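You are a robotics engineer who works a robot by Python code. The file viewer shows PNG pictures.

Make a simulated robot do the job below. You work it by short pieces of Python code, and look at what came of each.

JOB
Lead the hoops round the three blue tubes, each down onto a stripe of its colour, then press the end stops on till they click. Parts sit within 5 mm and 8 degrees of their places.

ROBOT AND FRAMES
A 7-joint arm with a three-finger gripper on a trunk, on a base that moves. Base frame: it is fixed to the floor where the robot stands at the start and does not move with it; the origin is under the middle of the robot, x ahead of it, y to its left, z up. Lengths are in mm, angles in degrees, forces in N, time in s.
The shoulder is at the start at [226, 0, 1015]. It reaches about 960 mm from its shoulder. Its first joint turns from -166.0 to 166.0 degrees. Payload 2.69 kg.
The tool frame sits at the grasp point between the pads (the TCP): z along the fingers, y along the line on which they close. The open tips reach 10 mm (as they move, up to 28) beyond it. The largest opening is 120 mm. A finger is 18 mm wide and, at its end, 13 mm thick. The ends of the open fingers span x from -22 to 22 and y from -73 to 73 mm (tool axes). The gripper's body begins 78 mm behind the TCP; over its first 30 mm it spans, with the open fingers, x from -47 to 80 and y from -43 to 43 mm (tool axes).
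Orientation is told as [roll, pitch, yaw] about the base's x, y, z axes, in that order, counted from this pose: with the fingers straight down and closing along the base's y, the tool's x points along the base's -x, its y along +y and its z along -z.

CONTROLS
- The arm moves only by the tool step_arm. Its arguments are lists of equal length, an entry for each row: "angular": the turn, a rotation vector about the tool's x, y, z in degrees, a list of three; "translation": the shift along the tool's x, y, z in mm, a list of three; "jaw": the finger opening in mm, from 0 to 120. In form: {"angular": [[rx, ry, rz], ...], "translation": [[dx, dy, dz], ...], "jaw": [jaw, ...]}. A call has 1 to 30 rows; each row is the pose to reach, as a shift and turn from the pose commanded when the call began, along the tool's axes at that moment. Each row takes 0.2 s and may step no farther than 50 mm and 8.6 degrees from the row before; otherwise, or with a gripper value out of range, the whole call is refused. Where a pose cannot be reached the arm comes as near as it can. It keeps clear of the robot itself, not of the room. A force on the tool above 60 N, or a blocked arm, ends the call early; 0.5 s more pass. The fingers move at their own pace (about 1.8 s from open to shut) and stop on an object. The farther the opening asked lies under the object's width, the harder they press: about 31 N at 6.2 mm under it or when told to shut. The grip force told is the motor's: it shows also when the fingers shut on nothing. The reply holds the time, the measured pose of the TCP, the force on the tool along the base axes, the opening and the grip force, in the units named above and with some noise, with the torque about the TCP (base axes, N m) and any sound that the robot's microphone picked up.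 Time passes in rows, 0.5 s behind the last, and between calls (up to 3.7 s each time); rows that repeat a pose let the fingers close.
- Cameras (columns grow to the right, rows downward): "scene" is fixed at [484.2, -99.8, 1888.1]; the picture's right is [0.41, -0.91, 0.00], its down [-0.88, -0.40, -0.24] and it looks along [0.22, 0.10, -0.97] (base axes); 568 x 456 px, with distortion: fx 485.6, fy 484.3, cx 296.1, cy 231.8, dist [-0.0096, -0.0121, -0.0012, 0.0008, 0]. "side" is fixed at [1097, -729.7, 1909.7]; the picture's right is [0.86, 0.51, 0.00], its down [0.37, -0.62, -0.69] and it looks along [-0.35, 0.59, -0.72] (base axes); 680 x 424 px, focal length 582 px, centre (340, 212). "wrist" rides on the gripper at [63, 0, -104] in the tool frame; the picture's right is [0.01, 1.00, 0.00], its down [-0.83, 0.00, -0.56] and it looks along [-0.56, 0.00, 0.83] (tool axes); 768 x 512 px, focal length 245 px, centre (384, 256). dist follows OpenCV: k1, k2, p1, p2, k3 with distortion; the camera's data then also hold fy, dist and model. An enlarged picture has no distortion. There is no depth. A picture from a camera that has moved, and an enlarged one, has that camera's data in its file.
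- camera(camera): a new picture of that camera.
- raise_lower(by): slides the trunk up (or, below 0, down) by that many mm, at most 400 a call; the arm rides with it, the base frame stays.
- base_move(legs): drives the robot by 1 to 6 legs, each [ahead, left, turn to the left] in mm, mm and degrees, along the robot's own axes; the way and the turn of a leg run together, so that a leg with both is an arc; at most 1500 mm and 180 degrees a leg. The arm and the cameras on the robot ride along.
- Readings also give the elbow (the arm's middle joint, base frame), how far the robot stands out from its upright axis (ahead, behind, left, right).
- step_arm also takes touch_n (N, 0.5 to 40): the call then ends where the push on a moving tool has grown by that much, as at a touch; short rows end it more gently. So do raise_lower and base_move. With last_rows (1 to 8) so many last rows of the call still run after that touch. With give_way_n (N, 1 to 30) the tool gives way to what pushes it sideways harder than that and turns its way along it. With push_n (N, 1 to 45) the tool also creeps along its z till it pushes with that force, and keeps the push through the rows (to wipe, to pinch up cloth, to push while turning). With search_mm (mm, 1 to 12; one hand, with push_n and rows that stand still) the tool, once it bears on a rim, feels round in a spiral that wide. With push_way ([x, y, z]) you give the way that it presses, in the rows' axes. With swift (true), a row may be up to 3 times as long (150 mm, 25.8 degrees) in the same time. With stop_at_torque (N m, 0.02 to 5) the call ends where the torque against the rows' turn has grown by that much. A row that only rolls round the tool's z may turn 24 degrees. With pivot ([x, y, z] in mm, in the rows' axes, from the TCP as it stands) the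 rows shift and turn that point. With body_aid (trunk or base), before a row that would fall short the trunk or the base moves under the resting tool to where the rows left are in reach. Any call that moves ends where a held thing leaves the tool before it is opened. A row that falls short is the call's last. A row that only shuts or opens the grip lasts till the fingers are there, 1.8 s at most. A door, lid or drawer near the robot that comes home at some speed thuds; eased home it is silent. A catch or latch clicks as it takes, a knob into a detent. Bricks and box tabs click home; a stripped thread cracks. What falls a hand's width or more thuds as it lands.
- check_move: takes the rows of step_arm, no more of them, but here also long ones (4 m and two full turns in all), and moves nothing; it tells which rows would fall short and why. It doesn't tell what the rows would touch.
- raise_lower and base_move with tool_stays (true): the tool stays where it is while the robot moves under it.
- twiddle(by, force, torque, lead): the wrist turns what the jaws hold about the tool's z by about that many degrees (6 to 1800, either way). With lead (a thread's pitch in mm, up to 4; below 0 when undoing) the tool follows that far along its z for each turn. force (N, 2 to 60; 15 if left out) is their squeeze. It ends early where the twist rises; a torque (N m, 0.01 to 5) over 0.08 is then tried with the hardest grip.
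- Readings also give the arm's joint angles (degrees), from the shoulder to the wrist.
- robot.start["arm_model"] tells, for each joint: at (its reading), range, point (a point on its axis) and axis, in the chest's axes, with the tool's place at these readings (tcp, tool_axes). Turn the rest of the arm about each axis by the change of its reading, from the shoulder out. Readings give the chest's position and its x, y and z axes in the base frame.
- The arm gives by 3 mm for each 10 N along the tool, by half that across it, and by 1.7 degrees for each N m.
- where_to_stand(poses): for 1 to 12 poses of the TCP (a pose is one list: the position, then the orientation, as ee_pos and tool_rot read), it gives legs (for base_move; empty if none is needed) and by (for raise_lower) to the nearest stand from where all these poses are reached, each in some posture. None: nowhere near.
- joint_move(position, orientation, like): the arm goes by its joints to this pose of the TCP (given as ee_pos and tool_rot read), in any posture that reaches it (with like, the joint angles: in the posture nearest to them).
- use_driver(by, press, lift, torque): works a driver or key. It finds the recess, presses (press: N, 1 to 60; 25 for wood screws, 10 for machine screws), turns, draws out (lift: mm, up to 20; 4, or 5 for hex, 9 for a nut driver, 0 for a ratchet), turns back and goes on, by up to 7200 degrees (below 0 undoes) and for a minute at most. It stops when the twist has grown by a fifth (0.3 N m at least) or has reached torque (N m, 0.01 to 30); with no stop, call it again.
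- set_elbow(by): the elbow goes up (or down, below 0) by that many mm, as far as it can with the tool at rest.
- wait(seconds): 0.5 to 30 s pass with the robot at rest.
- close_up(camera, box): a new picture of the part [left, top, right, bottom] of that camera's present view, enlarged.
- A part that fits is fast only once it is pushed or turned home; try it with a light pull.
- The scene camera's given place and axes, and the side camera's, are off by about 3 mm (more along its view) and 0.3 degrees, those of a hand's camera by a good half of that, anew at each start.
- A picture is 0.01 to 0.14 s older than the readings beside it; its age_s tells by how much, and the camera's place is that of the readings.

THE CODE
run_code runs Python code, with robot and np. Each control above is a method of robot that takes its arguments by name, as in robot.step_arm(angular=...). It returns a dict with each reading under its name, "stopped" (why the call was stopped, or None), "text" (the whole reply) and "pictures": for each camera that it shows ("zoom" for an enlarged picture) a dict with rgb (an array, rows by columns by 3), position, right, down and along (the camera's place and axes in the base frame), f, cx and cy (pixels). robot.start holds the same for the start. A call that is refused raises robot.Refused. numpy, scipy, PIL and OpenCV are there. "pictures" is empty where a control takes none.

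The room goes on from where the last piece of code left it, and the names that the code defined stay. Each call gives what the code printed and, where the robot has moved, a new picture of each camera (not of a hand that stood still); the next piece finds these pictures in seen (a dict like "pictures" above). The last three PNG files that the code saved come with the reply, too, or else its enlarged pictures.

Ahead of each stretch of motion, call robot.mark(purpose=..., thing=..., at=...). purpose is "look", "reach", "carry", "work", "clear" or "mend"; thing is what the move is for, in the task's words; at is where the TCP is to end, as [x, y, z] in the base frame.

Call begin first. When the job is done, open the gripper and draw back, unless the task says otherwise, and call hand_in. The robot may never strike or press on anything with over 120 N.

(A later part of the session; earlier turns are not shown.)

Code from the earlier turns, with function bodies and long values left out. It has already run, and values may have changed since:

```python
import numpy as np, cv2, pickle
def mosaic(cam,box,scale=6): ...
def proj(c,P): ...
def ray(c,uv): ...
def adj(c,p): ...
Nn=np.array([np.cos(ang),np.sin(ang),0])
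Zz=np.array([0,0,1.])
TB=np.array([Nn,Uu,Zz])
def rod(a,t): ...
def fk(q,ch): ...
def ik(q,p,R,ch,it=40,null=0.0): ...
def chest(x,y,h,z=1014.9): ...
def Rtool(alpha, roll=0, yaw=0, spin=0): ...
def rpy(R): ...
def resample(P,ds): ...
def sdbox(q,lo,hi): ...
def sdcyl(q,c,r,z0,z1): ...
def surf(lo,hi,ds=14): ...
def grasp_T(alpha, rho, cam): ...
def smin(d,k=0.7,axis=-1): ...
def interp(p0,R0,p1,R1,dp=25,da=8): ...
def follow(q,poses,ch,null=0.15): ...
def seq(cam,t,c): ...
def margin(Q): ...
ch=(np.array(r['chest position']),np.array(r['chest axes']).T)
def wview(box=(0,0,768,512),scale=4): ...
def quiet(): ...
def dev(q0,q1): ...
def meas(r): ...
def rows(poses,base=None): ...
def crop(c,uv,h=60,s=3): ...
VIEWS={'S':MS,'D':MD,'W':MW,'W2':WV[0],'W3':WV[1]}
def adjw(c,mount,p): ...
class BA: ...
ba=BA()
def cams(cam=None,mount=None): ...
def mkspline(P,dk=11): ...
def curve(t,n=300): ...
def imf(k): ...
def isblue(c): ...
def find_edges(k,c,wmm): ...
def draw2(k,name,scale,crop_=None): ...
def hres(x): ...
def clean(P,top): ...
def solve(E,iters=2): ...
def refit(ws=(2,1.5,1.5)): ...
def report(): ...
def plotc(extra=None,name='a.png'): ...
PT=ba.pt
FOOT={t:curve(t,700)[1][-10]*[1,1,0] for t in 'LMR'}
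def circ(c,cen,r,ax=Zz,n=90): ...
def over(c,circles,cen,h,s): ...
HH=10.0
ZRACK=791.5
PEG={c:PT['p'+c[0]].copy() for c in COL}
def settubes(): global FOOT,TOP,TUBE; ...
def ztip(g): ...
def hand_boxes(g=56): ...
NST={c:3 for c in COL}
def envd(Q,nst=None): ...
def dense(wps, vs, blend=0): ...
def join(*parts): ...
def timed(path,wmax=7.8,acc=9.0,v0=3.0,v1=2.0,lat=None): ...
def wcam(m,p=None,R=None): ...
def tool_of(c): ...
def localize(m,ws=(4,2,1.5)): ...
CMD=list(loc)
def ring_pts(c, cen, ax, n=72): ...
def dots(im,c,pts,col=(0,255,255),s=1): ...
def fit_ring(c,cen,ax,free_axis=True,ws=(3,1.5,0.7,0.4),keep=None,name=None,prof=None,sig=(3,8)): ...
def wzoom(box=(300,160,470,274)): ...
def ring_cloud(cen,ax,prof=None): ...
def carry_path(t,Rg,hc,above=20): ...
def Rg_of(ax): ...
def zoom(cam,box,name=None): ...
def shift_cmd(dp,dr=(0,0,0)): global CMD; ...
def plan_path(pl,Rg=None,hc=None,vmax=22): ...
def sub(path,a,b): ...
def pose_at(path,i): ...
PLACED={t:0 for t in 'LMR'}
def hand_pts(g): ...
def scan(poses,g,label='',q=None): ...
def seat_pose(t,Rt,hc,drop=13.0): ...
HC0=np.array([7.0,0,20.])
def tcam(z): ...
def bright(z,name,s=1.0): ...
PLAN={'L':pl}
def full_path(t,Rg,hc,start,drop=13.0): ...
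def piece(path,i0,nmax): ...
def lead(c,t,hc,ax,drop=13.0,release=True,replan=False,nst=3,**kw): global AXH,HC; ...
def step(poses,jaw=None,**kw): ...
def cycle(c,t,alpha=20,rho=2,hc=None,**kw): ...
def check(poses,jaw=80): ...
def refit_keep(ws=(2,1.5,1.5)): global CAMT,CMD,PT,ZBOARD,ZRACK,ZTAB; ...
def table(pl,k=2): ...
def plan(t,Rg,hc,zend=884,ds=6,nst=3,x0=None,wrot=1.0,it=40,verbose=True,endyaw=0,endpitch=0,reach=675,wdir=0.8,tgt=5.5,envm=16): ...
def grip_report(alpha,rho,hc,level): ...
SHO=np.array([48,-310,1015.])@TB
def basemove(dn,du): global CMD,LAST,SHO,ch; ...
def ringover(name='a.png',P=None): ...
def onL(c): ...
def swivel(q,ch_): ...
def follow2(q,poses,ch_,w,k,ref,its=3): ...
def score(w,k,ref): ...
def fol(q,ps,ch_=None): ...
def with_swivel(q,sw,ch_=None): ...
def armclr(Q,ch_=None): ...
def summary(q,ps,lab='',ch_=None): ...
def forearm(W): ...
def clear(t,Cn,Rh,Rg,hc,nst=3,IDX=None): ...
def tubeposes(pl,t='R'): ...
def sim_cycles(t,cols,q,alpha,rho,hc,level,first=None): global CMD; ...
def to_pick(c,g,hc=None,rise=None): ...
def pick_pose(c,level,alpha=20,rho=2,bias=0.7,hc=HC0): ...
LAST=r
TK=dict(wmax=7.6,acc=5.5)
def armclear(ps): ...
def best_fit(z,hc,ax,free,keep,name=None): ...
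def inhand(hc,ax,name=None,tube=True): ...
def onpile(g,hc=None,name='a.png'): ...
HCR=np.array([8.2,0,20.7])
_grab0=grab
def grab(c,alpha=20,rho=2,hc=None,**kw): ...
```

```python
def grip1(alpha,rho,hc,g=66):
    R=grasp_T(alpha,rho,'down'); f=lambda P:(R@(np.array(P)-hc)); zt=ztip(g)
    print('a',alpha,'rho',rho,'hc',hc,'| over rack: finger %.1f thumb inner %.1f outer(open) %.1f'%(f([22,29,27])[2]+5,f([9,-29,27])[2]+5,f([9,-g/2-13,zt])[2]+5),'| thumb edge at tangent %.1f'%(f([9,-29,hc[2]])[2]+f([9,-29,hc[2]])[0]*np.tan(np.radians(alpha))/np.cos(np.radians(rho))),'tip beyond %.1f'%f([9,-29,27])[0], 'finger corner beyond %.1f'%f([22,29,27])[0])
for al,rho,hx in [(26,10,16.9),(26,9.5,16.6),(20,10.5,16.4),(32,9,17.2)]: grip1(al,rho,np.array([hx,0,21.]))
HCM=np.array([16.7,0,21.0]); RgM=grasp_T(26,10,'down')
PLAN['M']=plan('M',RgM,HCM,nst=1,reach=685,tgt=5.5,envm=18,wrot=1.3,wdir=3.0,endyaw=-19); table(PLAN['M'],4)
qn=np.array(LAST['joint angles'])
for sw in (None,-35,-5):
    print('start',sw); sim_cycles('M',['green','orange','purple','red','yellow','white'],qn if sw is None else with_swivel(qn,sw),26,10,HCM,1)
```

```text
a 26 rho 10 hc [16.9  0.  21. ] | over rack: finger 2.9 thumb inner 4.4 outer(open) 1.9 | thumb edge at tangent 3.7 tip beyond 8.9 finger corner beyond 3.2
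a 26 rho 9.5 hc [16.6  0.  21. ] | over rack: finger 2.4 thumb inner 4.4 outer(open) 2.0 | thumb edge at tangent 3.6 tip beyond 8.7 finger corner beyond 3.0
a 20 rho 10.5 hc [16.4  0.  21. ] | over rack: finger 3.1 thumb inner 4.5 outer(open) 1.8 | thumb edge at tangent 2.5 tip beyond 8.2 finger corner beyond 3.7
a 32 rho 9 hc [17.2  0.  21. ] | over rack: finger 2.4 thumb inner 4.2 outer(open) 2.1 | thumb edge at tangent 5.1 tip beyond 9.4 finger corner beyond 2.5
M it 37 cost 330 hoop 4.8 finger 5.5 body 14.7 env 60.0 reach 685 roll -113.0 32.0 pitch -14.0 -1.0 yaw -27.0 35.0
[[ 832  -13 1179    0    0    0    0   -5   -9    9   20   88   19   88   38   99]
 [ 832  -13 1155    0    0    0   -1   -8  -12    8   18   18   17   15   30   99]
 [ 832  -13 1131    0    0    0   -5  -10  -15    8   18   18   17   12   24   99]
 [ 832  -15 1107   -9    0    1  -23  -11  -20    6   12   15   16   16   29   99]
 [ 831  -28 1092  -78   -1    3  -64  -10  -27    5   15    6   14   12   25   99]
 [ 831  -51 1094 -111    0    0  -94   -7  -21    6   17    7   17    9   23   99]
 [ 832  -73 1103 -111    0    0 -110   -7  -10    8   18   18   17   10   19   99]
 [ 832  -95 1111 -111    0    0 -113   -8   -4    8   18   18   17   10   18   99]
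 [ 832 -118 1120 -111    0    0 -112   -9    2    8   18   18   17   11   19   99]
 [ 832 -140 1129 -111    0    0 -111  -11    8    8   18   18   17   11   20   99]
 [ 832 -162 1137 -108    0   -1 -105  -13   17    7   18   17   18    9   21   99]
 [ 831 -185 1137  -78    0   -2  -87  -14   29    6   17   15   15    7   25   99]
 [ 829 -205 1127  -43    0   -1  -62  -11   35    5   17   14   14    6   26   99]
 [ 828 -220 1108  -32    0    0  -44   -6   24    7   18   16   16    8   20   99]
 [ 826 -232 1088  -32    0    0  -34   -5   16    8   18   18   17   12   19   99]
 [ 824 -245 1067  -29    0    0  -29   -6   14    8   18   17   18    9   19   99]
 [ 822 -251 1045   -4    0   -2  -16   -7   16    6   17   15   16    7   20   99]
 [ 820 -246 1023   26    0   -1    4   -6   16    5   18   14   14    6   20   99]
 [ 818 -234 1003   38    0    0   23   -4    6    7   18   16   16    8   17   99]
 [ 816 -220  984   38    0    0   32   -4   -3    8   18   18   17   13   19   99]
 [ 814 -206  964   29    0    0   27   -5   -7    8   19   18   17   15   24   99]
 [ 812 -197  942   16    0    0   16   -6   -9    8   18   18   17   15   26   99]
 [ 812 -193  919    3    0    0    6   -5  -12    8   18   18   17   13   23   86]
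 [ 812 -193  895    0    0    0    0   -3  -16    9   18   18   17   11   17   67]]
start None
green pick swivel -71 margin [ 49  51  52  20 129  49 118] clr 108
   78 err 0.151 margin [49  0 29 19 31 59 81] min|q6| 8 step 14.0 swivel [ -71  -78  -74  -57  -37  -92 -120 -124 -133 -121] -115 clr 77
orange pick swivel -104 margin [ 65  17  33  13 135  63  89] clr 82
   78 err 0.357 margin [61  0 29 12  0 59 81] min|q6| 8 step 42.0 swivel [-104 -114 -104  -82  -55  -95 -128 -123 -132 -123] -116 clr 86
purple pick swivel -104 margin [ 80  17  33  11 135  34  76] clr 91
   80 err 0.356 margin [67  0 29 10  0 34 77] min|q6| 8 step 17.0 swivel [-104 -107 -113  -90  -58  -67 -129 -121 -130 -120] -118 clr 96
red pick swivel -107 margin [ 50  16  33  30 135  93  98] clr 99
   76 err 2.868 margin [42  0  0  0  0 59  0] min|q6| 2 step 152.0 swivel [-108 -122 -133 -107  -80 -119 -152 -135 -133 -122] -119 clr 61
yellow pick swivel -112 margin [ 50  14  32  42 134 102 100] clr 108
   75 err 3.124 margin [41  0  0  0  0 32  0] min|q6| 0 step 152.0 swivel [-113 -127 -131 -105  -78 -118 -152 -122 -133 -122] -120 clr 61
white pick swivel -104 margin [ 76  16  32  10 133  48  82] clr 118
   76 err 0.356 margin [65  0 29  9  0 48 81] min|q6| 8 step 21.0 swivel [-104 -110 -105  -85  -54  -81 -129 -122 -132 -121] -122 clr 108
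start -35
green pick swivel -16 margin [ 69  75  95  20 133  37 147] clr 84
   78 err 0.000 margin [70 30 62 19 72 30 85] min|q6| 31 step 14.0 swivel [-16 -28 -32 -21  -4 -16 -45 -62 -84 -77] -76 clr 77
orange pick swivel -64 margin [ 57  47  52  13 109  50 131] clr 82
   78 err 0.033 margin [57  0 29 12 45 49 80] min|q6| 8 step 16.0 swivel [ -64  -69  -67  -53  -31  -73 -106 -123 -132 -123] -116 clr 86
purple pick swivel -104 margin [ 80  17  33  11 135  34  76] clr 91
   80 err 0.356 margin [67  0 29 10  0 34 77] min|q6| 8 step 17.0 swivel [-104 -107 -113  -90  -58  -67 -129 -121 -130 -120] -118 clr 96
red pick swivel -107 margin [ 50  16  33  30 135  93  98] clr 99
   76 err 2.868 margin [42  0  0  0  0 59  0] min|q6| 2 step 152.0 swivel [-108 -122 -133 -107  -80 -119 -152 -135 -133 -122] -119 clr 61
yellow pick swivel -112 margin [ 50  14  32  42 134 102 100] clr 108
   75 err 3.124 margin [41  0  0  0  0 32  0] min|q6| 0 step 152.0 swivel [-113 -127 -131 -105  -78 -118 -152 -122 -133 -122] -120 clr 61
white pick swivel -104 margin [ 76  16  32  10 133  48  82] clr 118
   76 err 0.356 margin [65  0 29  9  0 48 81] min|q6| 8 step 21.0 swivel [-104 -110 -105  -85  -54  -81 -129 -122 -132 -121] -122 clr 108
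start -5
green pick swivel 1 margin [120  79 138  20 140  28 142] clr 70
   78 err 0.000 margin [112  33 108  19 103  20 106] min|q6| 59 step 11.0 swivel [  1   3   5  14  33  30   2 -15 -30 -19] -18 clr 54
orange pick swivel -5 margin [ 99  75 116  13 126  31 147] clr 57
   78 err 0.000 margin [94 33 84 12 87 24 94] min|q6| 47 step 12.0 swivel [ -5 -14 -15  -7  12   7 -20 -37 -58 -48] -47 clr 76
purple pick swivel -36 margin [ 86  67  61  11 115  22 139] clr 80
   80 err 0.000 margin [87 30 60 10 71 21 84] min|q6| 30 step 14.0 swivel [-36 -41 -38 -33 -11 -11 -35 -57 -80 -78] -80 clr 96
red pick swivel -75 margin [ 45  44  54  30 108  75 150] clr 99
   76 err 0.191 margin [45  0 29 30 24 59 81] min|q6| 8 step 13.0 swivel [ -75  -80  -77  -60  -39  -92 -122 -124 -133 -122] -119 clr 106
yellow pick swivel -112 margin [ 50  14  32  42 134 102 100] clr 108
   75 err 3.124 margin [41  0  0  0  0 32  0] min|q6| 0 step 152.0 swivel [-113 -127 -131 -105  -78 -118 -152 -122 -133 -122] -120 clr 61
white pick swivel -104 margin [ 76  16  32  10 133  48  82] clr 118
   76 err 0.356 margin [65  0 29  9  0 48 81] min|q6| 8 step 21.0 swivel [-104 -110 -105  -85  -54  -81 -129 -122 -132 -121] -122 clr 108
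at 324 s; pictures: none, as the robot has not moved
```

```python
HCM=np.array([15.8,0,22.5]); grip1(20,10.5,HCM); RgM=grasp_T(20,10.5,'down')
chN=(ch[0].copy(),ch[1].copy()); SHON=SHO.copy()
def brief(t,cols,q,alpha,rho,hc,level,start=None):
    global CMD
    save=list(CMD); pl0=PLACED[t]; Rg=grasp_T(alpha,rho,'down'); out=[]; M=np.full(7,999.); q6=999; clr=999; st_=0; er=0
    try:
        if start: CMD=list(start)
        for c in cols:
            g=pick_pose(c,level,alpha,rho,hc=hc); ps=timed(to_pick(c,g),acc=8); CMD=list(g); ps+=timed(full_path(t,Rg,hc,g)[0],**TK); Q,E=fol(q,ps); q=Q[-1]; CMD=list(ps[-1]); PLACED[t]+=1
            out.append(round(swivel(q,ch))); M=np.minimum(M,margin(Q)); q6=min(q6,np.abs(Q[:,5]).min()); clr=min(clr,armclr(Q[::2]).min()); st_=max(st_,np.abs(np.diff(Q,axis=0)).max()); er=max(er,E.max())
    finally: CMD=save; PLACED[t]=pl0
    print('   end swivels',out,'margin',M.round().astype(int),'q6 %.0f clr %.0f step %.0f err %.2f'%(q6,clr,st_,er))
ORD=['green','orange','purple','red','yellow','white']
MV={}
SHO=SHON+np.array([-25,120,0])@TB
for nm,kw in {'a':dict(wrot=1.3,wdir=3.0,endyaw=-19),'b':dict(wrot=0.9,wdir=1.0,endyaw=-19)}.items(): MV[nm]=plan('M',RgM,HCM,nst=1,reach=690,tgt=5.5,envm=18,x0=PLAN['M']['x'],**kw)
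R1=TB.T@grasp_T(22,8,'down'); S1=(np.array([650,-280,880.])@TB-R1@HC0,R1); qa=fol(qn,interp(*CMD,*S1,15,4),chN)[0][-1]; print('swivel after retreat',swivel(qa,chN))
for du in (0,120):
    d=np.array([-25 if du else 0,du,0])@TB; ch=(chN[0]+d,chN[1]); SHO=SHON+d
    for nm in MV:
        PLAN['M']=MV[nm]
        for sw in (-15,):
            print(du,nm,sw); brief('M',ORD,with_swivel(qa,sw,chN),20,10.5,HCM,1,(S1[0]+d,S1[1]))
ch=chN; SHO=SHON
```

```text
a 20 rho 10.5 hc [15.8  0.  22.5] | over rack: finger 3.0 thumb inner 4.5 outer(open) 1.8 | thumb edge at tangent 1.9 tip beyond 6.6 finger corner beyond 2.1
M it 12 cost 287 hoop 4.8 finger 5.4 body 19.0 env 47.9 reach 670 roll -113.0 32.0 pitch -13.0 -0.0 yaw -25.0 35.0
M it 24 cost 173 hoop 5.2 finger 6.0 body 17.5 env 48.9 reach 690 roll -113.0 33.0 pitch -12.0 -0.0 yaw -32.0 41.0
swivel after retreat -68.632989401479
0 a -15
   end swivels [-61, -105, -111, 93, 92, 90] margin [0 0 0 0 0 0 0] q6 0 clr 55 step 271 err 3.69
0 b -15
   end swivels [-68, -108, -110, -109, -92, -113] margin [0 0 0 7 0 0 0] q6 1 clr 57 step 218 err 3.31
120 a -15
   end swivels [-44, -62, -68, -86, -118, -119] margin [49  0 12 12  0 19 65] q6 1 clr 51 step 34 err 1.09
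120 b -15
   end swivels [-49, -73, -86, -115, -116, -117] margin [53  0 17 12  0 18 20] q6 0 clr 52 step 55 err 0.92
at 324 s; pictures: none, as the robot has not moved
```

```python
SHO=SHON.copy()
for nm,ey in (('r',34),('z',10)):
    x0=MV['a']['x'].copy(); x0[-20:,4]=np.linspace(x0[-20,4],ey,20); MV[nm]=plan('M',RgM,HCM,nst=1,reach=690,tgt=5.5,envm=18,x0=x0,wrot=1.2,wdir=2.0,endyaw=ey)
for nm in ('r','a'):
    pl=MV[nm]; sv=list(CMD); CMD=[pl['Pt'][-1],pl['Rt'][-1]]; scan([seat_pose('M',CMD[1],HCM,6)],58,nm); CMD=sv
for du in (0,120):
    d=np.array([-25 if du else 0,du,0])@TB; ch=(chN[0]+d,chN[1]); SHO=SHON+d
    for nm in ('r','z'):
        PLAN['M']=MV[nm]
        for sw in (-68,-15):
            print(du,nm,sw); brief('M',ORD,with_swivel(qa,sw,chN),20,10.5,HCM,1,(S1[0]+d,S1[1]))
ch=chN; SHO=SHON
```

```text
M it 24 cost 234 hoop 5.0 finger 5.6 body 17.6 env 57.3 reach 688 roll -113.0 33.0 pitch -13.0 -0.0 yaw -27.0 40.0
M it 21 cost 230 hoop 5.0 finger 5.6 body 18.6 env 46.4 reach 687 roll -113.0 33.0 pitch -13.0 -0.0 yaw -26.0 39.0
scan r finger/body/wrist [ 3.3  7.5 37.6] at [0.85 0.92 0.92]
scan a finger/body/wrist [ 3.1  6.8 35.8] at [0.92 0.92 0.92]
0 r -68
   end swivels [-123, -123, -123, -123, -109, -25] margin [20  0  0  2  0  0  0] q6 0 clr 55 step 201 err 3.46
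0 r -15
   end swivels [-59, -123, -123, -123, -109, -25] margin [20  0  0  2  0  0  0] q6 0 clr 41 step 201 err 3.46
0 z -68
   end swivels [-119, -119, -120, 52, 78, 78] margin [0 0 0 0 0 0 0] q6 0 clr 25 step 220 err 4.84
0 z -15
   end swivels [-56, -119, -120, 52, 78, 78] margin [0 0 0 0 0 0 0] q6 0 clr 25 step 220 err 4.84
120 r -68
   end swivels [-132, -132, -132, -24, -132, -132] margin [45  0  0 12  0  7  0] q6 0 clr 52 step 204 err 3.13
120 r -15
   end swivels [-50, -74, -93, -131, -119, -132] margin [57  0  0  0  0  0  0] q6 0 clr 41 step 148 err 3.77
120 z -68
   end swivels [-128, -128, -128, -116, -129, -129] margin [47  0  0 12  0  0  0] q6 0 clr 57 step 151 err 3.65
120 z -15
   end swivels [-46, -68, -84, -129, -129, -129] margin [48  0  0 12  0  0  0] q6 0 clr 52 step 152 err 3.62
at 324 s; pictures: none, as the robot has not moved
```

```python
PLAN['M']=MV['a']
for dn,du in ((-25,170),(-25,230),(-10,290)):
    d=np.array([dn,du,0])@TB; ch=(chN[0]+d,chN[1]); SHO=SHON+d
    for sw in (-68,-15):
        print(dn,du,sw,end=''); brief('M',ORD,with_swivel(qa,sw,chN),20,10.5,HCM,1,(S1[0]+d,S1[1]))
ch=chN; SHO=SHON
```

```text
-25 170 -68   end swivels [-71, -67, -60, -67, -73, -66] margin [49 23 47 12 79 15 67] q6 13 clr 57 step 16 err 0.00
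-25 170 -15   end swivels [-37, -45, -45, -57, -68, -64] margin [49 28 53 12 85 19 69] q6 19 clr 48 step 13 err 0.00
-25 230 -68   end swivels [-56, -46, -36, -38, -42, -35] margin [ 70  26  47  12 103  16  69] q6 19 clr 49 step 10 err 0.00
-25 230 -15   end swivels [-28, -27, -21, -24, -29, -25] margin [ 96  35  92  12 109  22  84] q6 36 clr 43 step 10 err 0.00
-10 290 -68   end swivels [-49, -34, -20, -16, -14, -4] margin [ 81  28  46   9 113  16  67] q6 24 clr 44 step 9 err 0.00
-10 290 -15   end swivels [-22, -14, -3, 5, 14, 44] margin [110  22  72   9  84  21  83] q6 35 clr 38 step 13 err 0.00
at 324 s; pictures: none, as the robot has not moved
```

```python
p,R=CMD; R1=TB.T@grasp_T(21,9,'down')
ps=timed(dense([(p,R),(p-Nn*45+Zz*14,R),(np.array([635,-322,878.])@TB-R1@HC0,R1)],[22,35],10),acc=8); scan(ps,72); print(check(ps,72))
robot.mark(purpose='reach',thing='green hoop',at=pick_pose('green',1,20,10.5,hc=HCM)[0].round().tolist())
r0=step(ps,[72]*(len(ps)-3)+[66]*3)
m=mosaic('wrist',[0,0,768,390],scale=2); l0=localize(m)
def measure_pile(c,level=1):
    b=adj(robot.start['pictures']['scene'],ba.cam['S']); cen=PT['p'+c[0]]*[1,1,0]+Zz*(ZRACK+HH*(level-.5)); uv=proj(b,cen)
    z=adj(zoom('scene',[uv[0]-46,uv[1]-37,uv[0]+47,uv[1]+38]),ba.cam['S']); h,a,q=fit_ring(z,cen,Zz,False,ws=(3,1.5,0.8)); 
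    d=ray(z,proj(z,h)); h=h+d*(cen[2]-h[2])/d[2]; print(c,'offset from peg',(TB@(h-cen))[:2].round(1),'q %.2f'%q); return h,q
OFF={}
for c in ('yellow','red','green'): OFF[c]=measure_pile(c)
basemove(-25,230)
m=mosaic('wrist',[0,0,768,390],scale=3); l1=localize(m); M15=m
for c in ('orange','white','purple'): OFF[c]=measure_pile(c)
zoom('scene',[255,250,385,315],'a.png')
```

```text
scan  finger/body/wrist [ 7.1 31.3 97.6] at [0. 0. 0.]
every row is in reach
t327 n10 err [-0.1  1.3  0.7] [-0.1 -0.   0.3] F [ 0.5 -0.   0.5] gap 66.4 0.0 q [-79  68  87 133 -11 -79 -58]
loc 861 res 0.25 tool-cmd [-0.3  0.4  0.6] [-0.18 -0.01  0.19]
yellow offset from peg [-0.  -0.5] q 0.77
red offset from peg [ 0.5 -0.5] q 0.65
green offset from peg [0.3 0.5] q 0.50
None [-178.3, -69.6, -0.1] [-79.1, 67.7, 87.0, 132.5, -10.8, -79.0, -57.5] [143.5, 246.7, 878.8]
shoulder [  22.38  -81.44 1014.01] read-cmd [ 0.16  0.51 -0.63]
loc 1068 res 0.20 tool-cmd [-0.4  0.7 -0.1] [-0.17 -0.06  0.17]
orange offset from peg [0.3 0.1] q 0.71
white offset from peg [ 0.1 -0.2] q 0.77
purple offset from peg [0. 0.] q 0.60
at 329 s; pictures: scene, wrist, side, a.png
```

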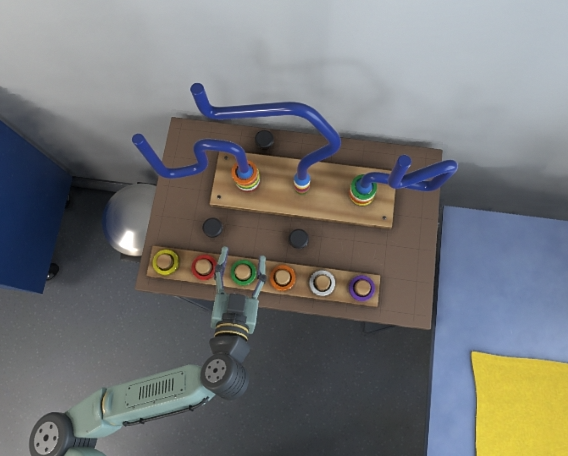

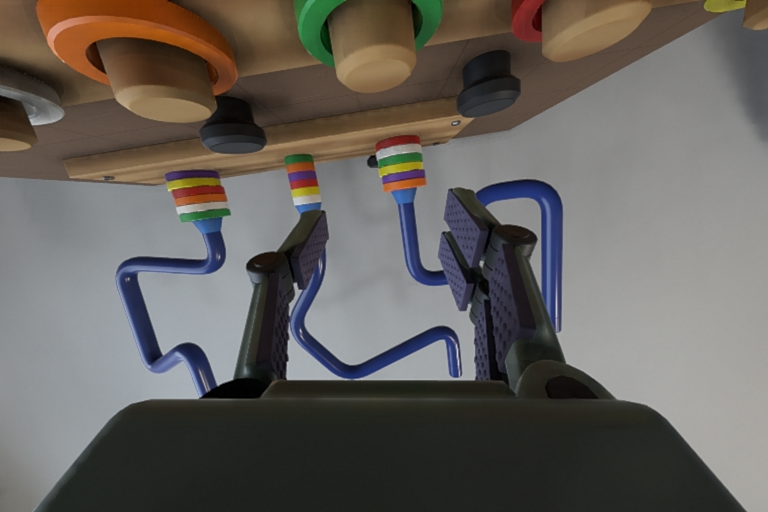

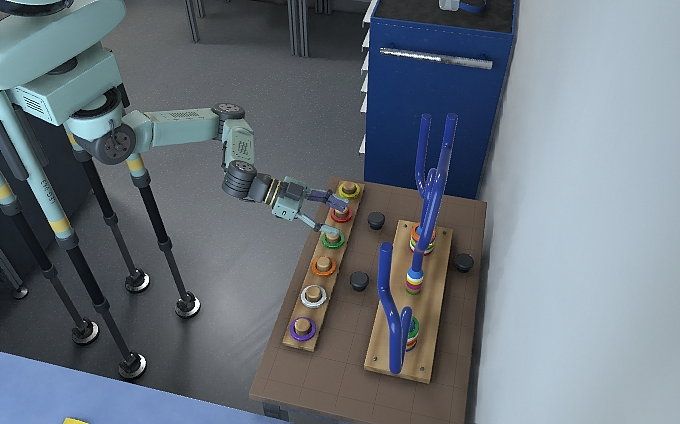

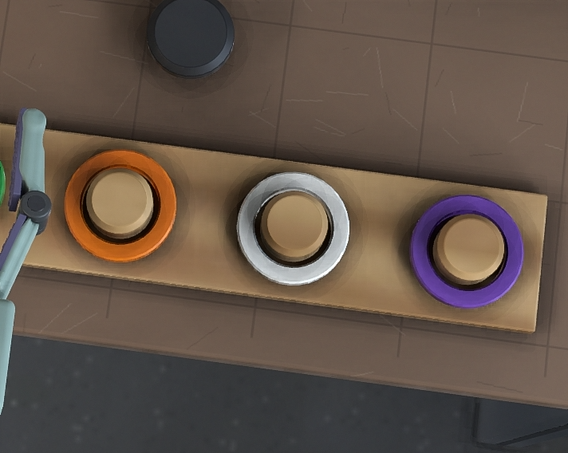

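```python
shift_cmd((-0.3,0.5,-0.4),(-0.1,-0.03,0.1)); VIEWS['W15']=M15; ba.cam['W15']=np.zeros(6)
HCM=np.array([15.8,-0.5,22.5]); YP=-0.15
def best_fit(z,hc,ax,free,keep,name=None):
    v=hc-z['position']; v/=np.linalg.norm(v); out=[]
    for d in (-2.2,0,2.2):
        h0=hc+v*d
        if YP is not None: h0[1]=YP
        h,a,q=fit_ring(z,h0,ax,free,keep=keep,ws=(1.6,0.8,0.4) if d==0 else (0.8,0.6,0.4)); out.append((q-(0 if YP is None else 0.35*max(0,abs(h[1]-YP)-0.2)),h,a,q))
    s_,h,a,q=max(out,key=lambda o:o[0])
    if name: fit_ring(z,h,a,free,keep=keep,ws=(0.3,),name=name)
    return h,a,s_
g=pick_pose('green',1,20,10.5,bias=0.5,hc=HCM); g1=(g[0]+Zz*0.8,g[1])
ps=timed(dense([tuple(CMD),(g[0]+Zz*40,g[1]),g1],[18,9],6),acc=5); scan(ps,66); print(check(ps,66))
step(ps,66)
z=tcam(zoom('wrist',(300,135,470,249))); YP=None; ax=g[1].T@Zz
h,a,q=best_fit(z,(PEG['green']*[1,1,0]+Zz*(ZRACK+5)-CMD[0])@CMD[1],ax,False,lambda h,n:n[:,1]>-0.3,'a.png'); print(h,q,'move',TB@(g[1]@(h-HCM)))
m=mosaic('wrist',[0,170,768,390],scale=3); loc=localize(m); zoom('side',[305,215,365,255],'b.png')
```

```text
scan  finger/body/wrist [ 3.3 15.  91.3] at [0.88 0.94 0.94]
every row is in reach
t332 n9 err [-0.4  1.9  0.7] [-0.3  0.3 -0.2] F [-0.1  0.6 -0.4] gap 66.4 0.0 q [-85  62 100 133   2 -74 -60]
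[16.06 -0.66 24.41] 1.0 move [ 1.7   0.01 -0.91]
loc 715 res 0.24 tool-cmd [-0.7  0.6 -0.1] [-0.24  0.23 -0.1 ]
at 332 s; pictures: scene, wrist, side, a.png, b.png
```

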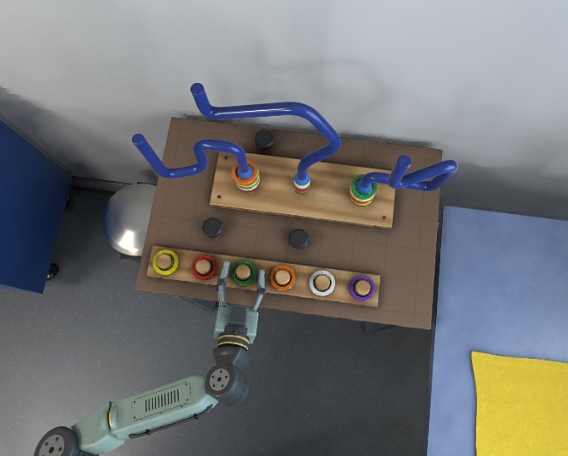

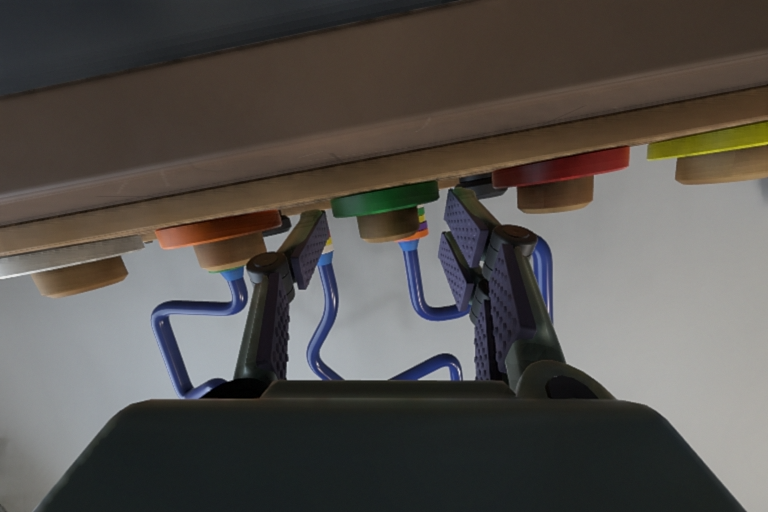

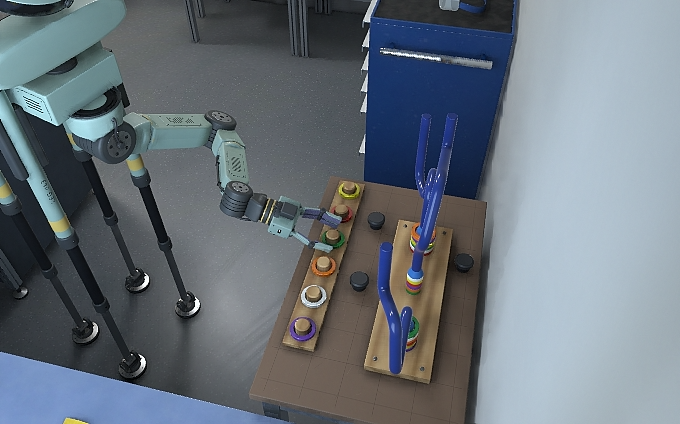

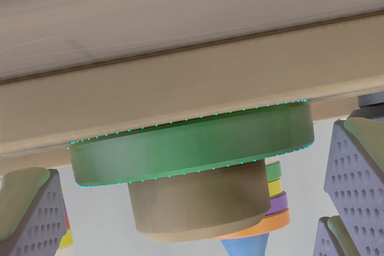

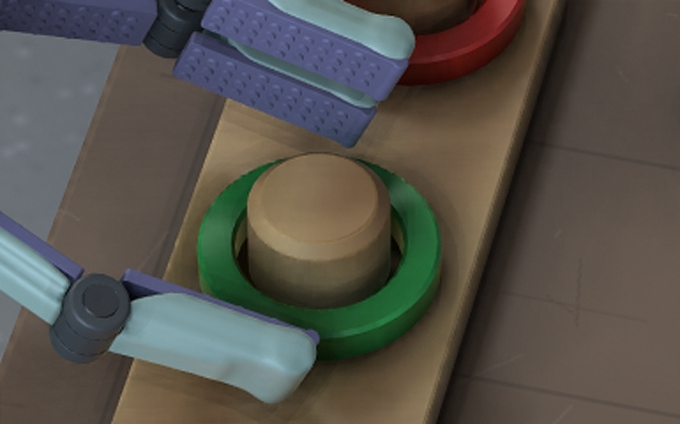

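```python
shift_cmd((-0.4,0.3,0),(-0.1,0.1,0))
g2=(CMD[0]+np.array([1.9,0,-1.4])@TB,CMD[1]); print('vs plan',TB@(g2[0]-g[0]))
step([g2,g2,g2],[66,66,53]); YP=-0.6
z=tcam(zoom('wrist',(300,135,470,249))); h,a,q=best_fit(z,HCM,ax,True,lambda h,n:np.ones(len(h),bool)); print(h,q,'alpha %.1f roll %.1f'%(np.degrees(np.arctan2(-a[2],-a[0])),np.degrees(np.arcsin(a[1])))); bright(z,'a.png')
```

```text
vs plan [ 1.5  0.3 -0.6]
t333 n3 err [1.1 0.3 0.4] [-0.2  0.1 -0.1] F [ 0.7 -0.2  1.8] gap 55.7 8.4 q [-85  62 100 132   2 -73 -59]
[16.17 -0.57 21.06] 0.9113924050632911 alpha 19.8 roll 10.5
at 333 s; pictures: scene, wrist, side, a.png
```

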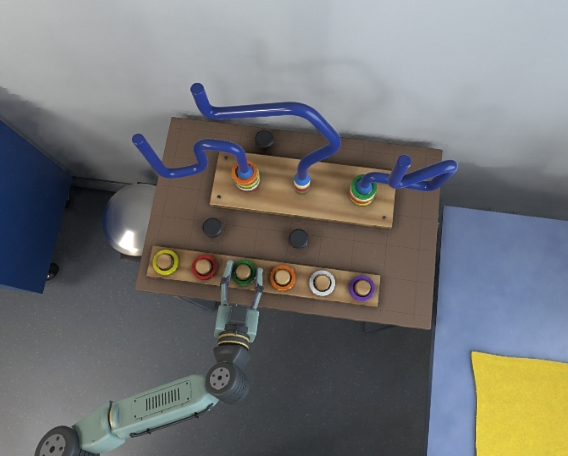

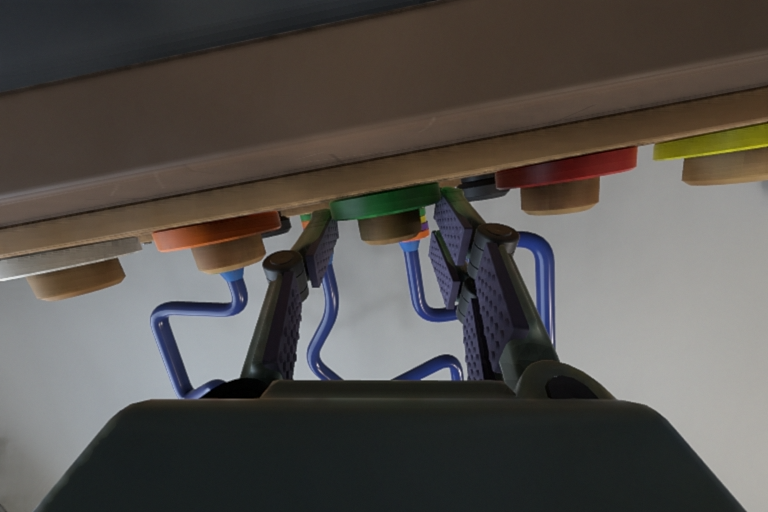

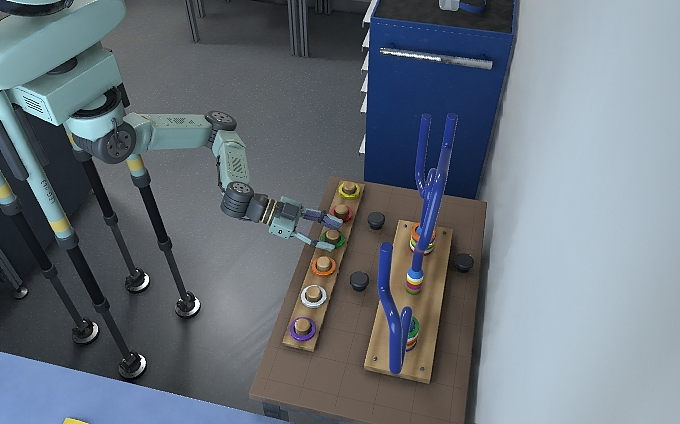

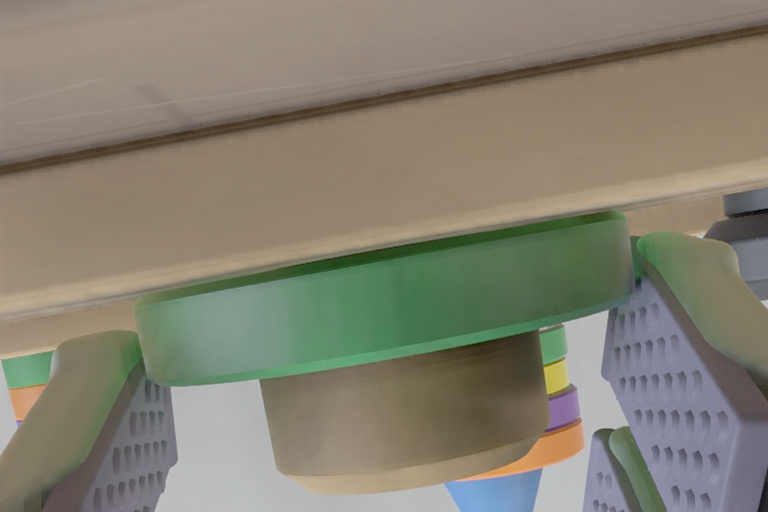

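```python
robot.mark(purpose='mend',thing='green hoop',at=(CMD[0]-Zz*2).round().tolist())
step([tuple(CMD)],62)
c0=list(CMD); g3=(CMD[0]+np.array([-0.3,0,-2.0])@TB,CMD[1])
r=step([(c0[0]+(g3[0]-c0[0])*f,c0[1]) for f in (0.35,0.7,1,1)],62,touch_n=3)
z=tcam(zoom('wrist',(300,135,470,249))); YP=None; h,a,q=best_fit(z,h+g[1].T@Zz*2,ax,False,lambda h,n:n[:,1]>-0.3); print(h,q); grip1(20,10.5,h*[1,0,1],62); bright(z,'b.png')
if not r['stopped']:
    step([tuple(CMD)],51); YP=-0.6
    z=tcam(zoom('wrist',(300,135,470,249))); h,a,q=best_fit(z,h,ax,True,lambda h,n:np.ones(len(h),bool)); print(h,q,'alpha %.1f roll %.1f'%(np.degrees(np.arctan2(-a[2],-a[0])),np.degrees(np.arcsin(a[1])))); bright(z,'a.png')
```

```text
t334 n1 err [1.1 0.3 0.4] [-0.3 -0.   0.2] F [ 0.2 -0.1 -0.3] gap 61.8 0.1 q [-85  62 100 132   2 -74 -60]
t334 n4 err [-0.8  0.8  0.8] [-0.2 -0.   0.2] F [ 0.2 -0.4 -0.6] gap 61.8 0.2 q [-85  62 100 132   2 -74 -60]
[13.85 -0.5  21.59] 0.9457364341085271
a 20 rho 10.5 hc [13.85 -0.   21.59] | over rack: finger 0.9 thumb inner 2.4 outer(open) -0.2 | thumb edge at tangent -0.2 tip beyond 6.7 finger corner beyond 2.3
t336 n1 err [-0.4  1.   0.9] [-0.2 -0.   0.2] F [0.2 0.  0.7] gap 56.1 17.7 q [-85  62 100 132   2 -74 -60]
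[13.98 -0.43 21.27] 0.9823788546255506 alpha 20.0 roll 10.4
at 336 s; pictures: scene, wrist, side, b.png, a.png
```

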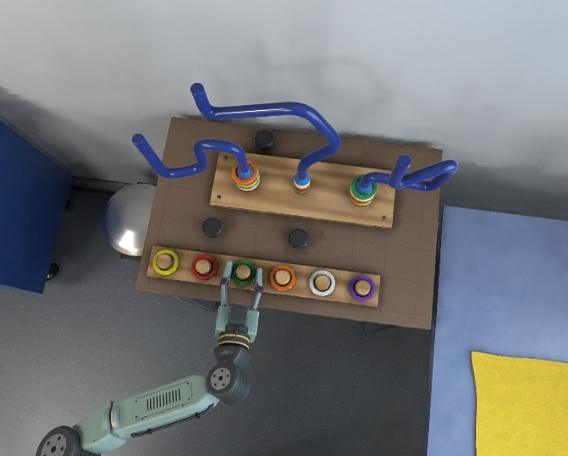

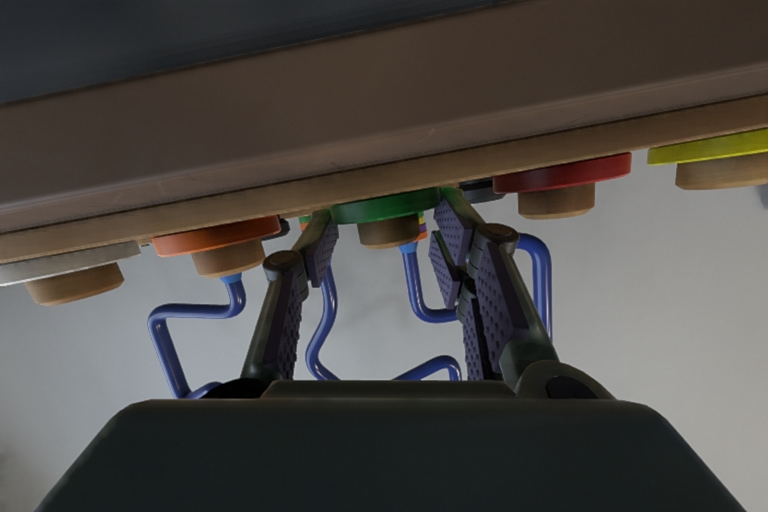

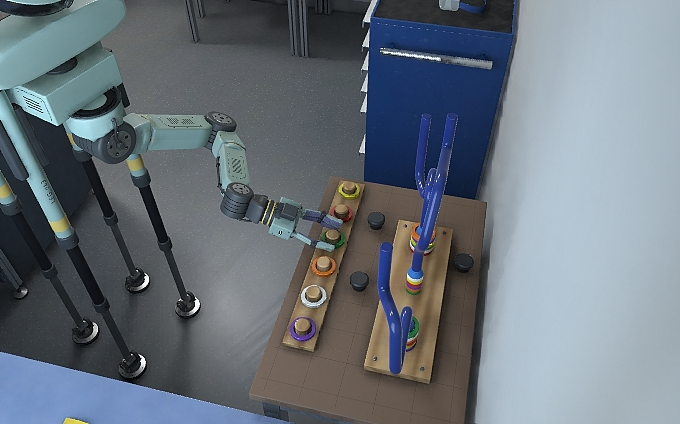

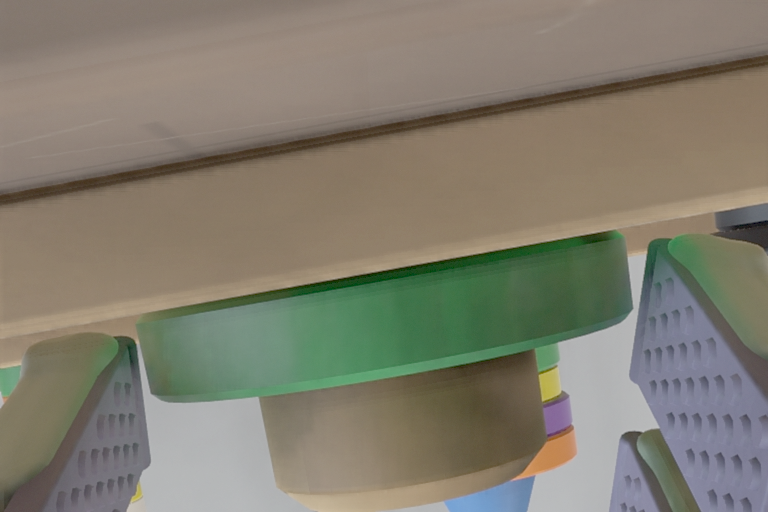

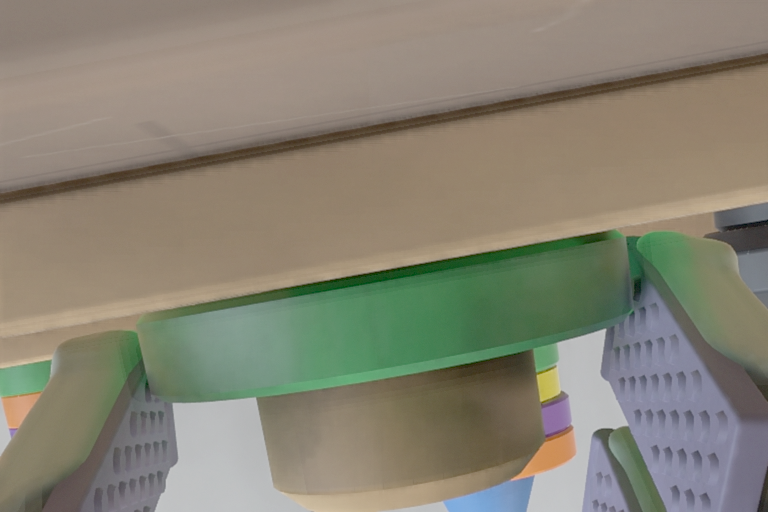

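```python
NST['green']=0; HC,AXH=h,a; Rg=Rg_of(a); PLAN['M']=plan('M',Rg,h,nst=1,reach=685,tgt=5.5,envm=18,x0=MV['a']['x'],wrot=1.3,wdir=3.0,endyaw=-19)
path,j0,npp=full_path('M',Rg,h,tuple(CMD)); p0=pose_at(path,j0)
j=int(np.argmin(np.linalg.norm(path[0][:j0]-(p0[0]+Zz*11),axis=1))); ps=timed(sub(path,0,j+1),**TK); print(check(ps,47.5)); scan(ps,56)
robot.mark(purpose='carry',thing='green hoop',at=path[0][-1].round().tolist())
step(ps,[51]*2+[47.5]*(len(ps)-2))
def inhand(hc,ax,name=None,tube=True):
    z=tcam(zoom('wrist',(298,140,472,256))); cx=proj(z,hc)[0]; pxmm=z['f']/((hc-z['position'])@z['along'])
    far=1 if (z['position']-hc)@ax>0 else -1
    keep=(lambda h,n:~((n[:,1]*far>0)&(np.abs(h[:,0]-cx)<19*pxmm))) if tube else None
    h,a,q=best_fit(z,hc,ax,True,keep,name); print('in hand',h.round(1),'alpha %.1f roll %.1f q %.2f'%(np.degrees(np.arctan2(-a[2],-a[0])),np.degrees(np.arcsin(a[1])),q)); return h,a,q
YP=-0.45; hc1,ax1,q=inhand(h,a,'a.png',tube=False)
m=mosaic('wrist',[0,0,600,390],scale=3); loc=localize(m); VIEWS['W16']=m; ba.cam['W16']=np.zeros(6)
```

```text
M it 13 cost 257 hoop 4.8 finger 5.7 body 18.6 env 49.5 reach 664 roll -113.0 32.0 pitch -12.0 -0.0 yaw -21.0 34.0
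every row is in reach
scan  finger/body/wrist [ 5.4 16.8 91.6] at [0. 0. 0.]
t340 n22 err [-0.2  0.4  1.6] [ 0.1 -0.2  0.1] F [-0.4  0.3 -0.3] gap 56.1 29.9 q [-59  99  59  68 -67 -50  -6]
in hand [13.9 -0.4 21.5] alpha 20.1 roll 10.4 q 0.99
loc 224 res 0.15 tool-cmd [1.  0.1 0.7] [-0.14  0.02 -0.15]
at 341 s; pictures: scene, wrist, side, a.png
```

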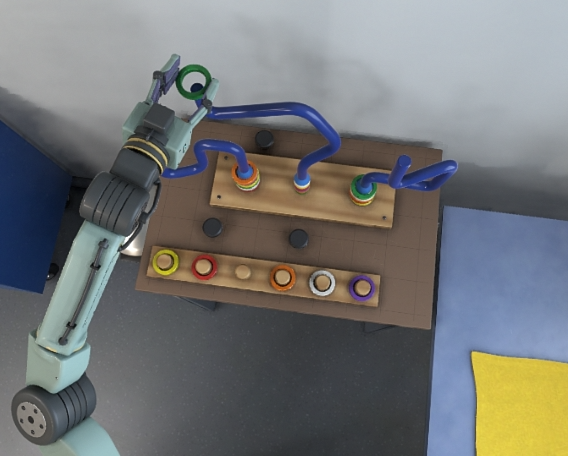

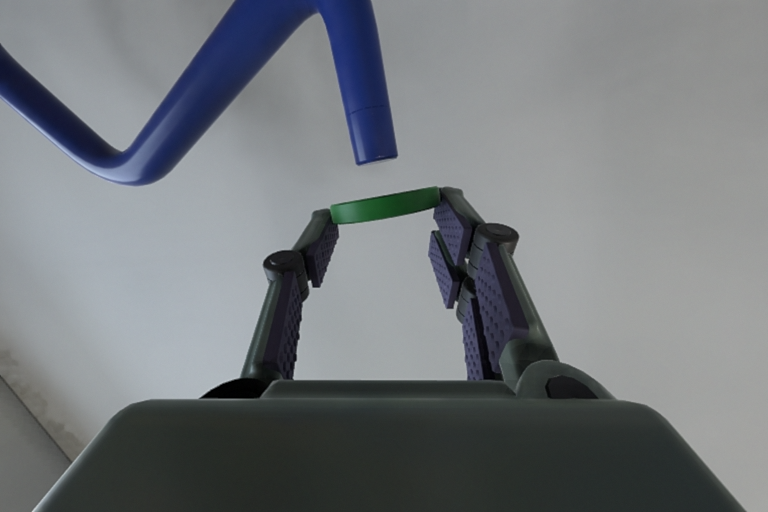

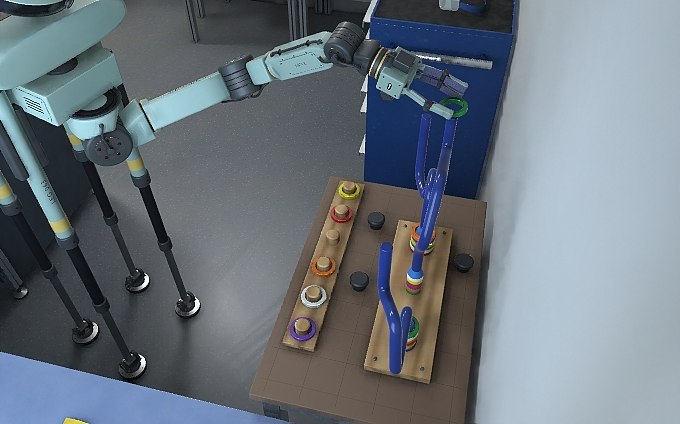

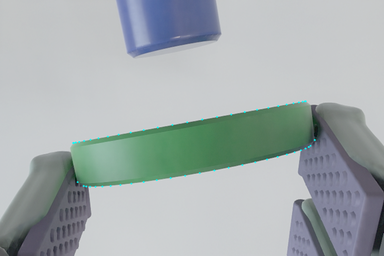

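```python
import io,contextlib
def refit_q(ws):
    b=io.StringIO()
    with contextlib.redirect_stdout(b): refit_keep(ws)
    print('\n'.join(b.getvalue().split('\n')[2:]))
refit_q((2,1.5)); shift_cmd((0.4,0.05,0.3)); HC,AXH=hc1,ax1
PLAN['M']=pl=plan('M',Rg_of(AXH),HC,nst=1,reach=685,tgt=5.5,envm=18,x0=PLAN['M']['x'],wrot=1.3,wdir=3.0,endyaw=-19)
TK=dict(wmax=8.0,acc=6); pp=plan_path(pl,vmax=25); path=join(dense([tuple(CMD),pose_at(pp,0)],[12]),pp); tot=timed(path,**TK); print(len(tot)); summary(LAST['joint angles'],tot)
j=piece(path,0,min(30,len(tot)//2+3))
for a_,b_ in ((0,j+1),(j,None)):
    ps=timed(sub(path,a_,b_),**TK); ck=check(ps,47.5); assert ck.startswith('every'),ck
    r=step(ps,47.5); assert not r['stopped']; h,a,q=inhand(HC,AXH,'b.png'); assert q<0.7 or np.linalg.norm(h-HC)<2
    m=mosaic('wrist',[0,0,768,390],scale=2); loc=localize(m)
print('hoop - foot',TB@(loc[0]+loc[1]@HC-FOOT['M'])); ringover(P=loc)
ps=timed(dense([tuple(CMD),seat_pose('M',CMD[1],HC,7)],[10]),acc=4); scan(ps,56)
```

```text
frame shift [-0.11  0.12  0.04] [[-0.0, -0.0, 0.0], [-0.0, -0.0, 0.1], [-0.0, 0.1, 0.2], [0.0, 0.0, -0.1], [0.0, 0.0, -0.1], [-0.0, -0.0, -0.1], [0.0, -0.0, -0.0]]
L max change 0.1 at [803.  23. 903.]
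M max change 0.2 at [ 831. -187. 1139.]
R max change 0.3 at [ 787. -434. 1049.]
cam [-0.03  0.06  0.02]

M it 4 cost 256 hoop 4.8 finger 5.7 body 18.8 env 49.7 reach 664 roll -113.0 32.0 pitch -12.0 -0.0 yaw -21.0 34.0
52
 err 0.000 margin [99 26 75 56 97 28 70] min|q6| 20 step 9.0 swivel [-68 -50 -15 -18 -44 -65 -56] -57 clr 99
t347 n29 err [-0.9 -0.6  0.6] [0.1 0.  0. ] F [-0.8  0.  -0.6] gap 56.1 30.0 q [-19  88  27  58 -14 -87 -85]
in hand [14.  -0.4 21.7] alpha 20.1 roll 10.3 q 0.97
loc 585 res 0.34 tool-cmd [-0.6 -0.6 -0.2] [0.15 0.04 0.08]
t352 n25 err [ 0.4 -0.4  1.5] [-0.  -0.4  0.3] F [ 0.5 -0.3 -0.4] gap 56.1 29.6 q [-53  65  67  89 -29 -46 -22]
in hand [14.  -0.4 21.6] alpha 20.2 roll 10.4 q 0.98
loc 311 res 1.91 tool-cmd [-0.4 -0.3  0.5] [-0.01 -0.33  0.27]
hoop - foot [ -0.29  -0.24 883.34]
scan  finger/body/wrist [ 2.9  6.6 35.9] at [0.94 0.94 0.94]
at 352 s; pictures: scene, wrist, side, b.png, a.png
```

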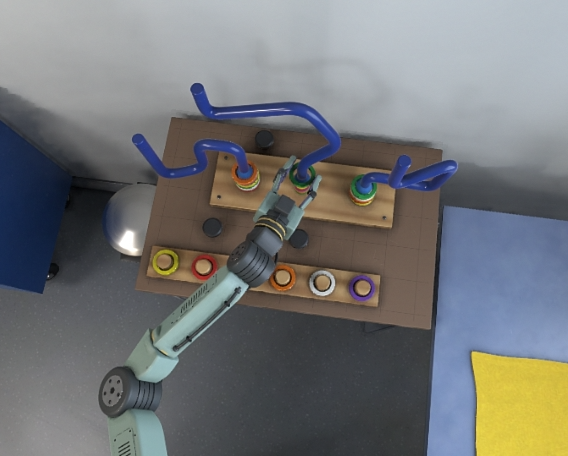

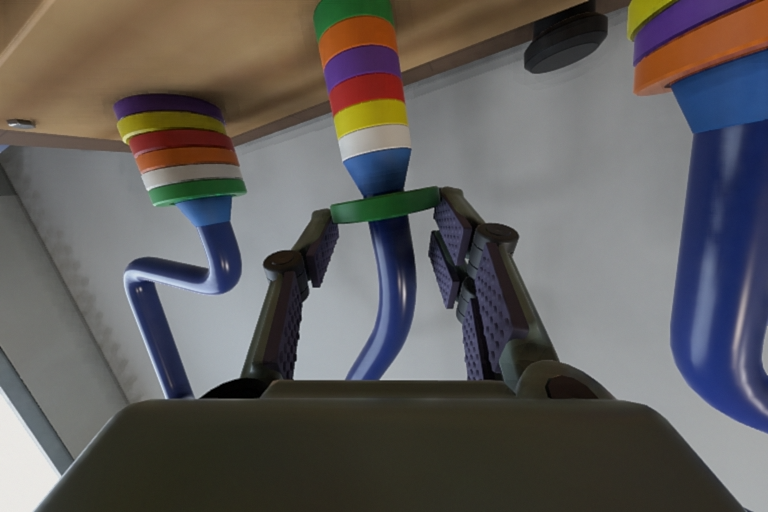

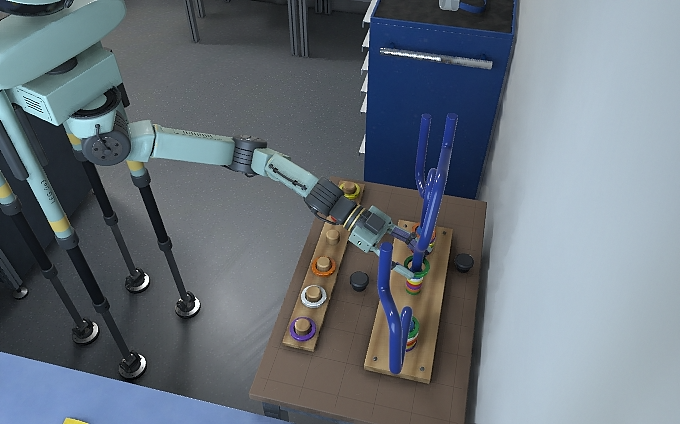

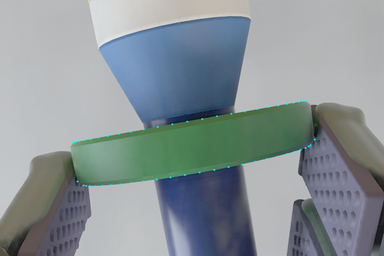

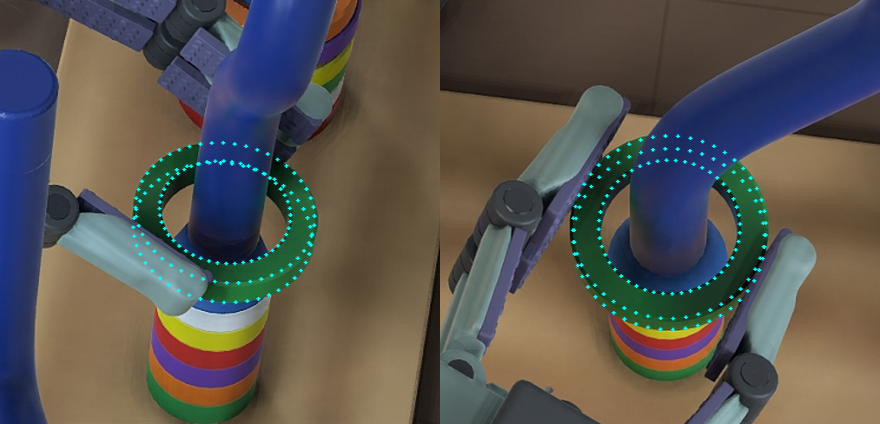

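```python
shift_cmd((-0.3,-0.3,0.1))
ps=timed(dense([tuple(CMD),seat_pose('M',CMD[1],HC,8)],[10]),acc=4); r=step(ps,47.5,touch_n=5)
if not r['stopped']:
    robot.mark(purpose='clear',thing='green hoop',at=CMD[0].round().tolist())
    step([tuple(CMD)],66); PLACED['M']=1
zoom('wrist',[295,120,475,240],'a.png'); zoom('side',[330,240,440,310],'b.png')
```

```text
t355 n9 err [1.3 1.5 0.8] [ 0.  -0.4  0.3] F [0.4 0.4 0.4] gap 56.1 29.9 q [-54  59  71  86 -23 -40 -24]
t356 n1 err [1.2 1.4 1.1] [ 0.1 -0.4 -0.1] F [-0.3  0.9  0. ] gap 65.6 0.1 q [-54  59  71  86 -24 -40 -23]
at 356 s; pictures: scene, wrist, side, a.png, b.png
```

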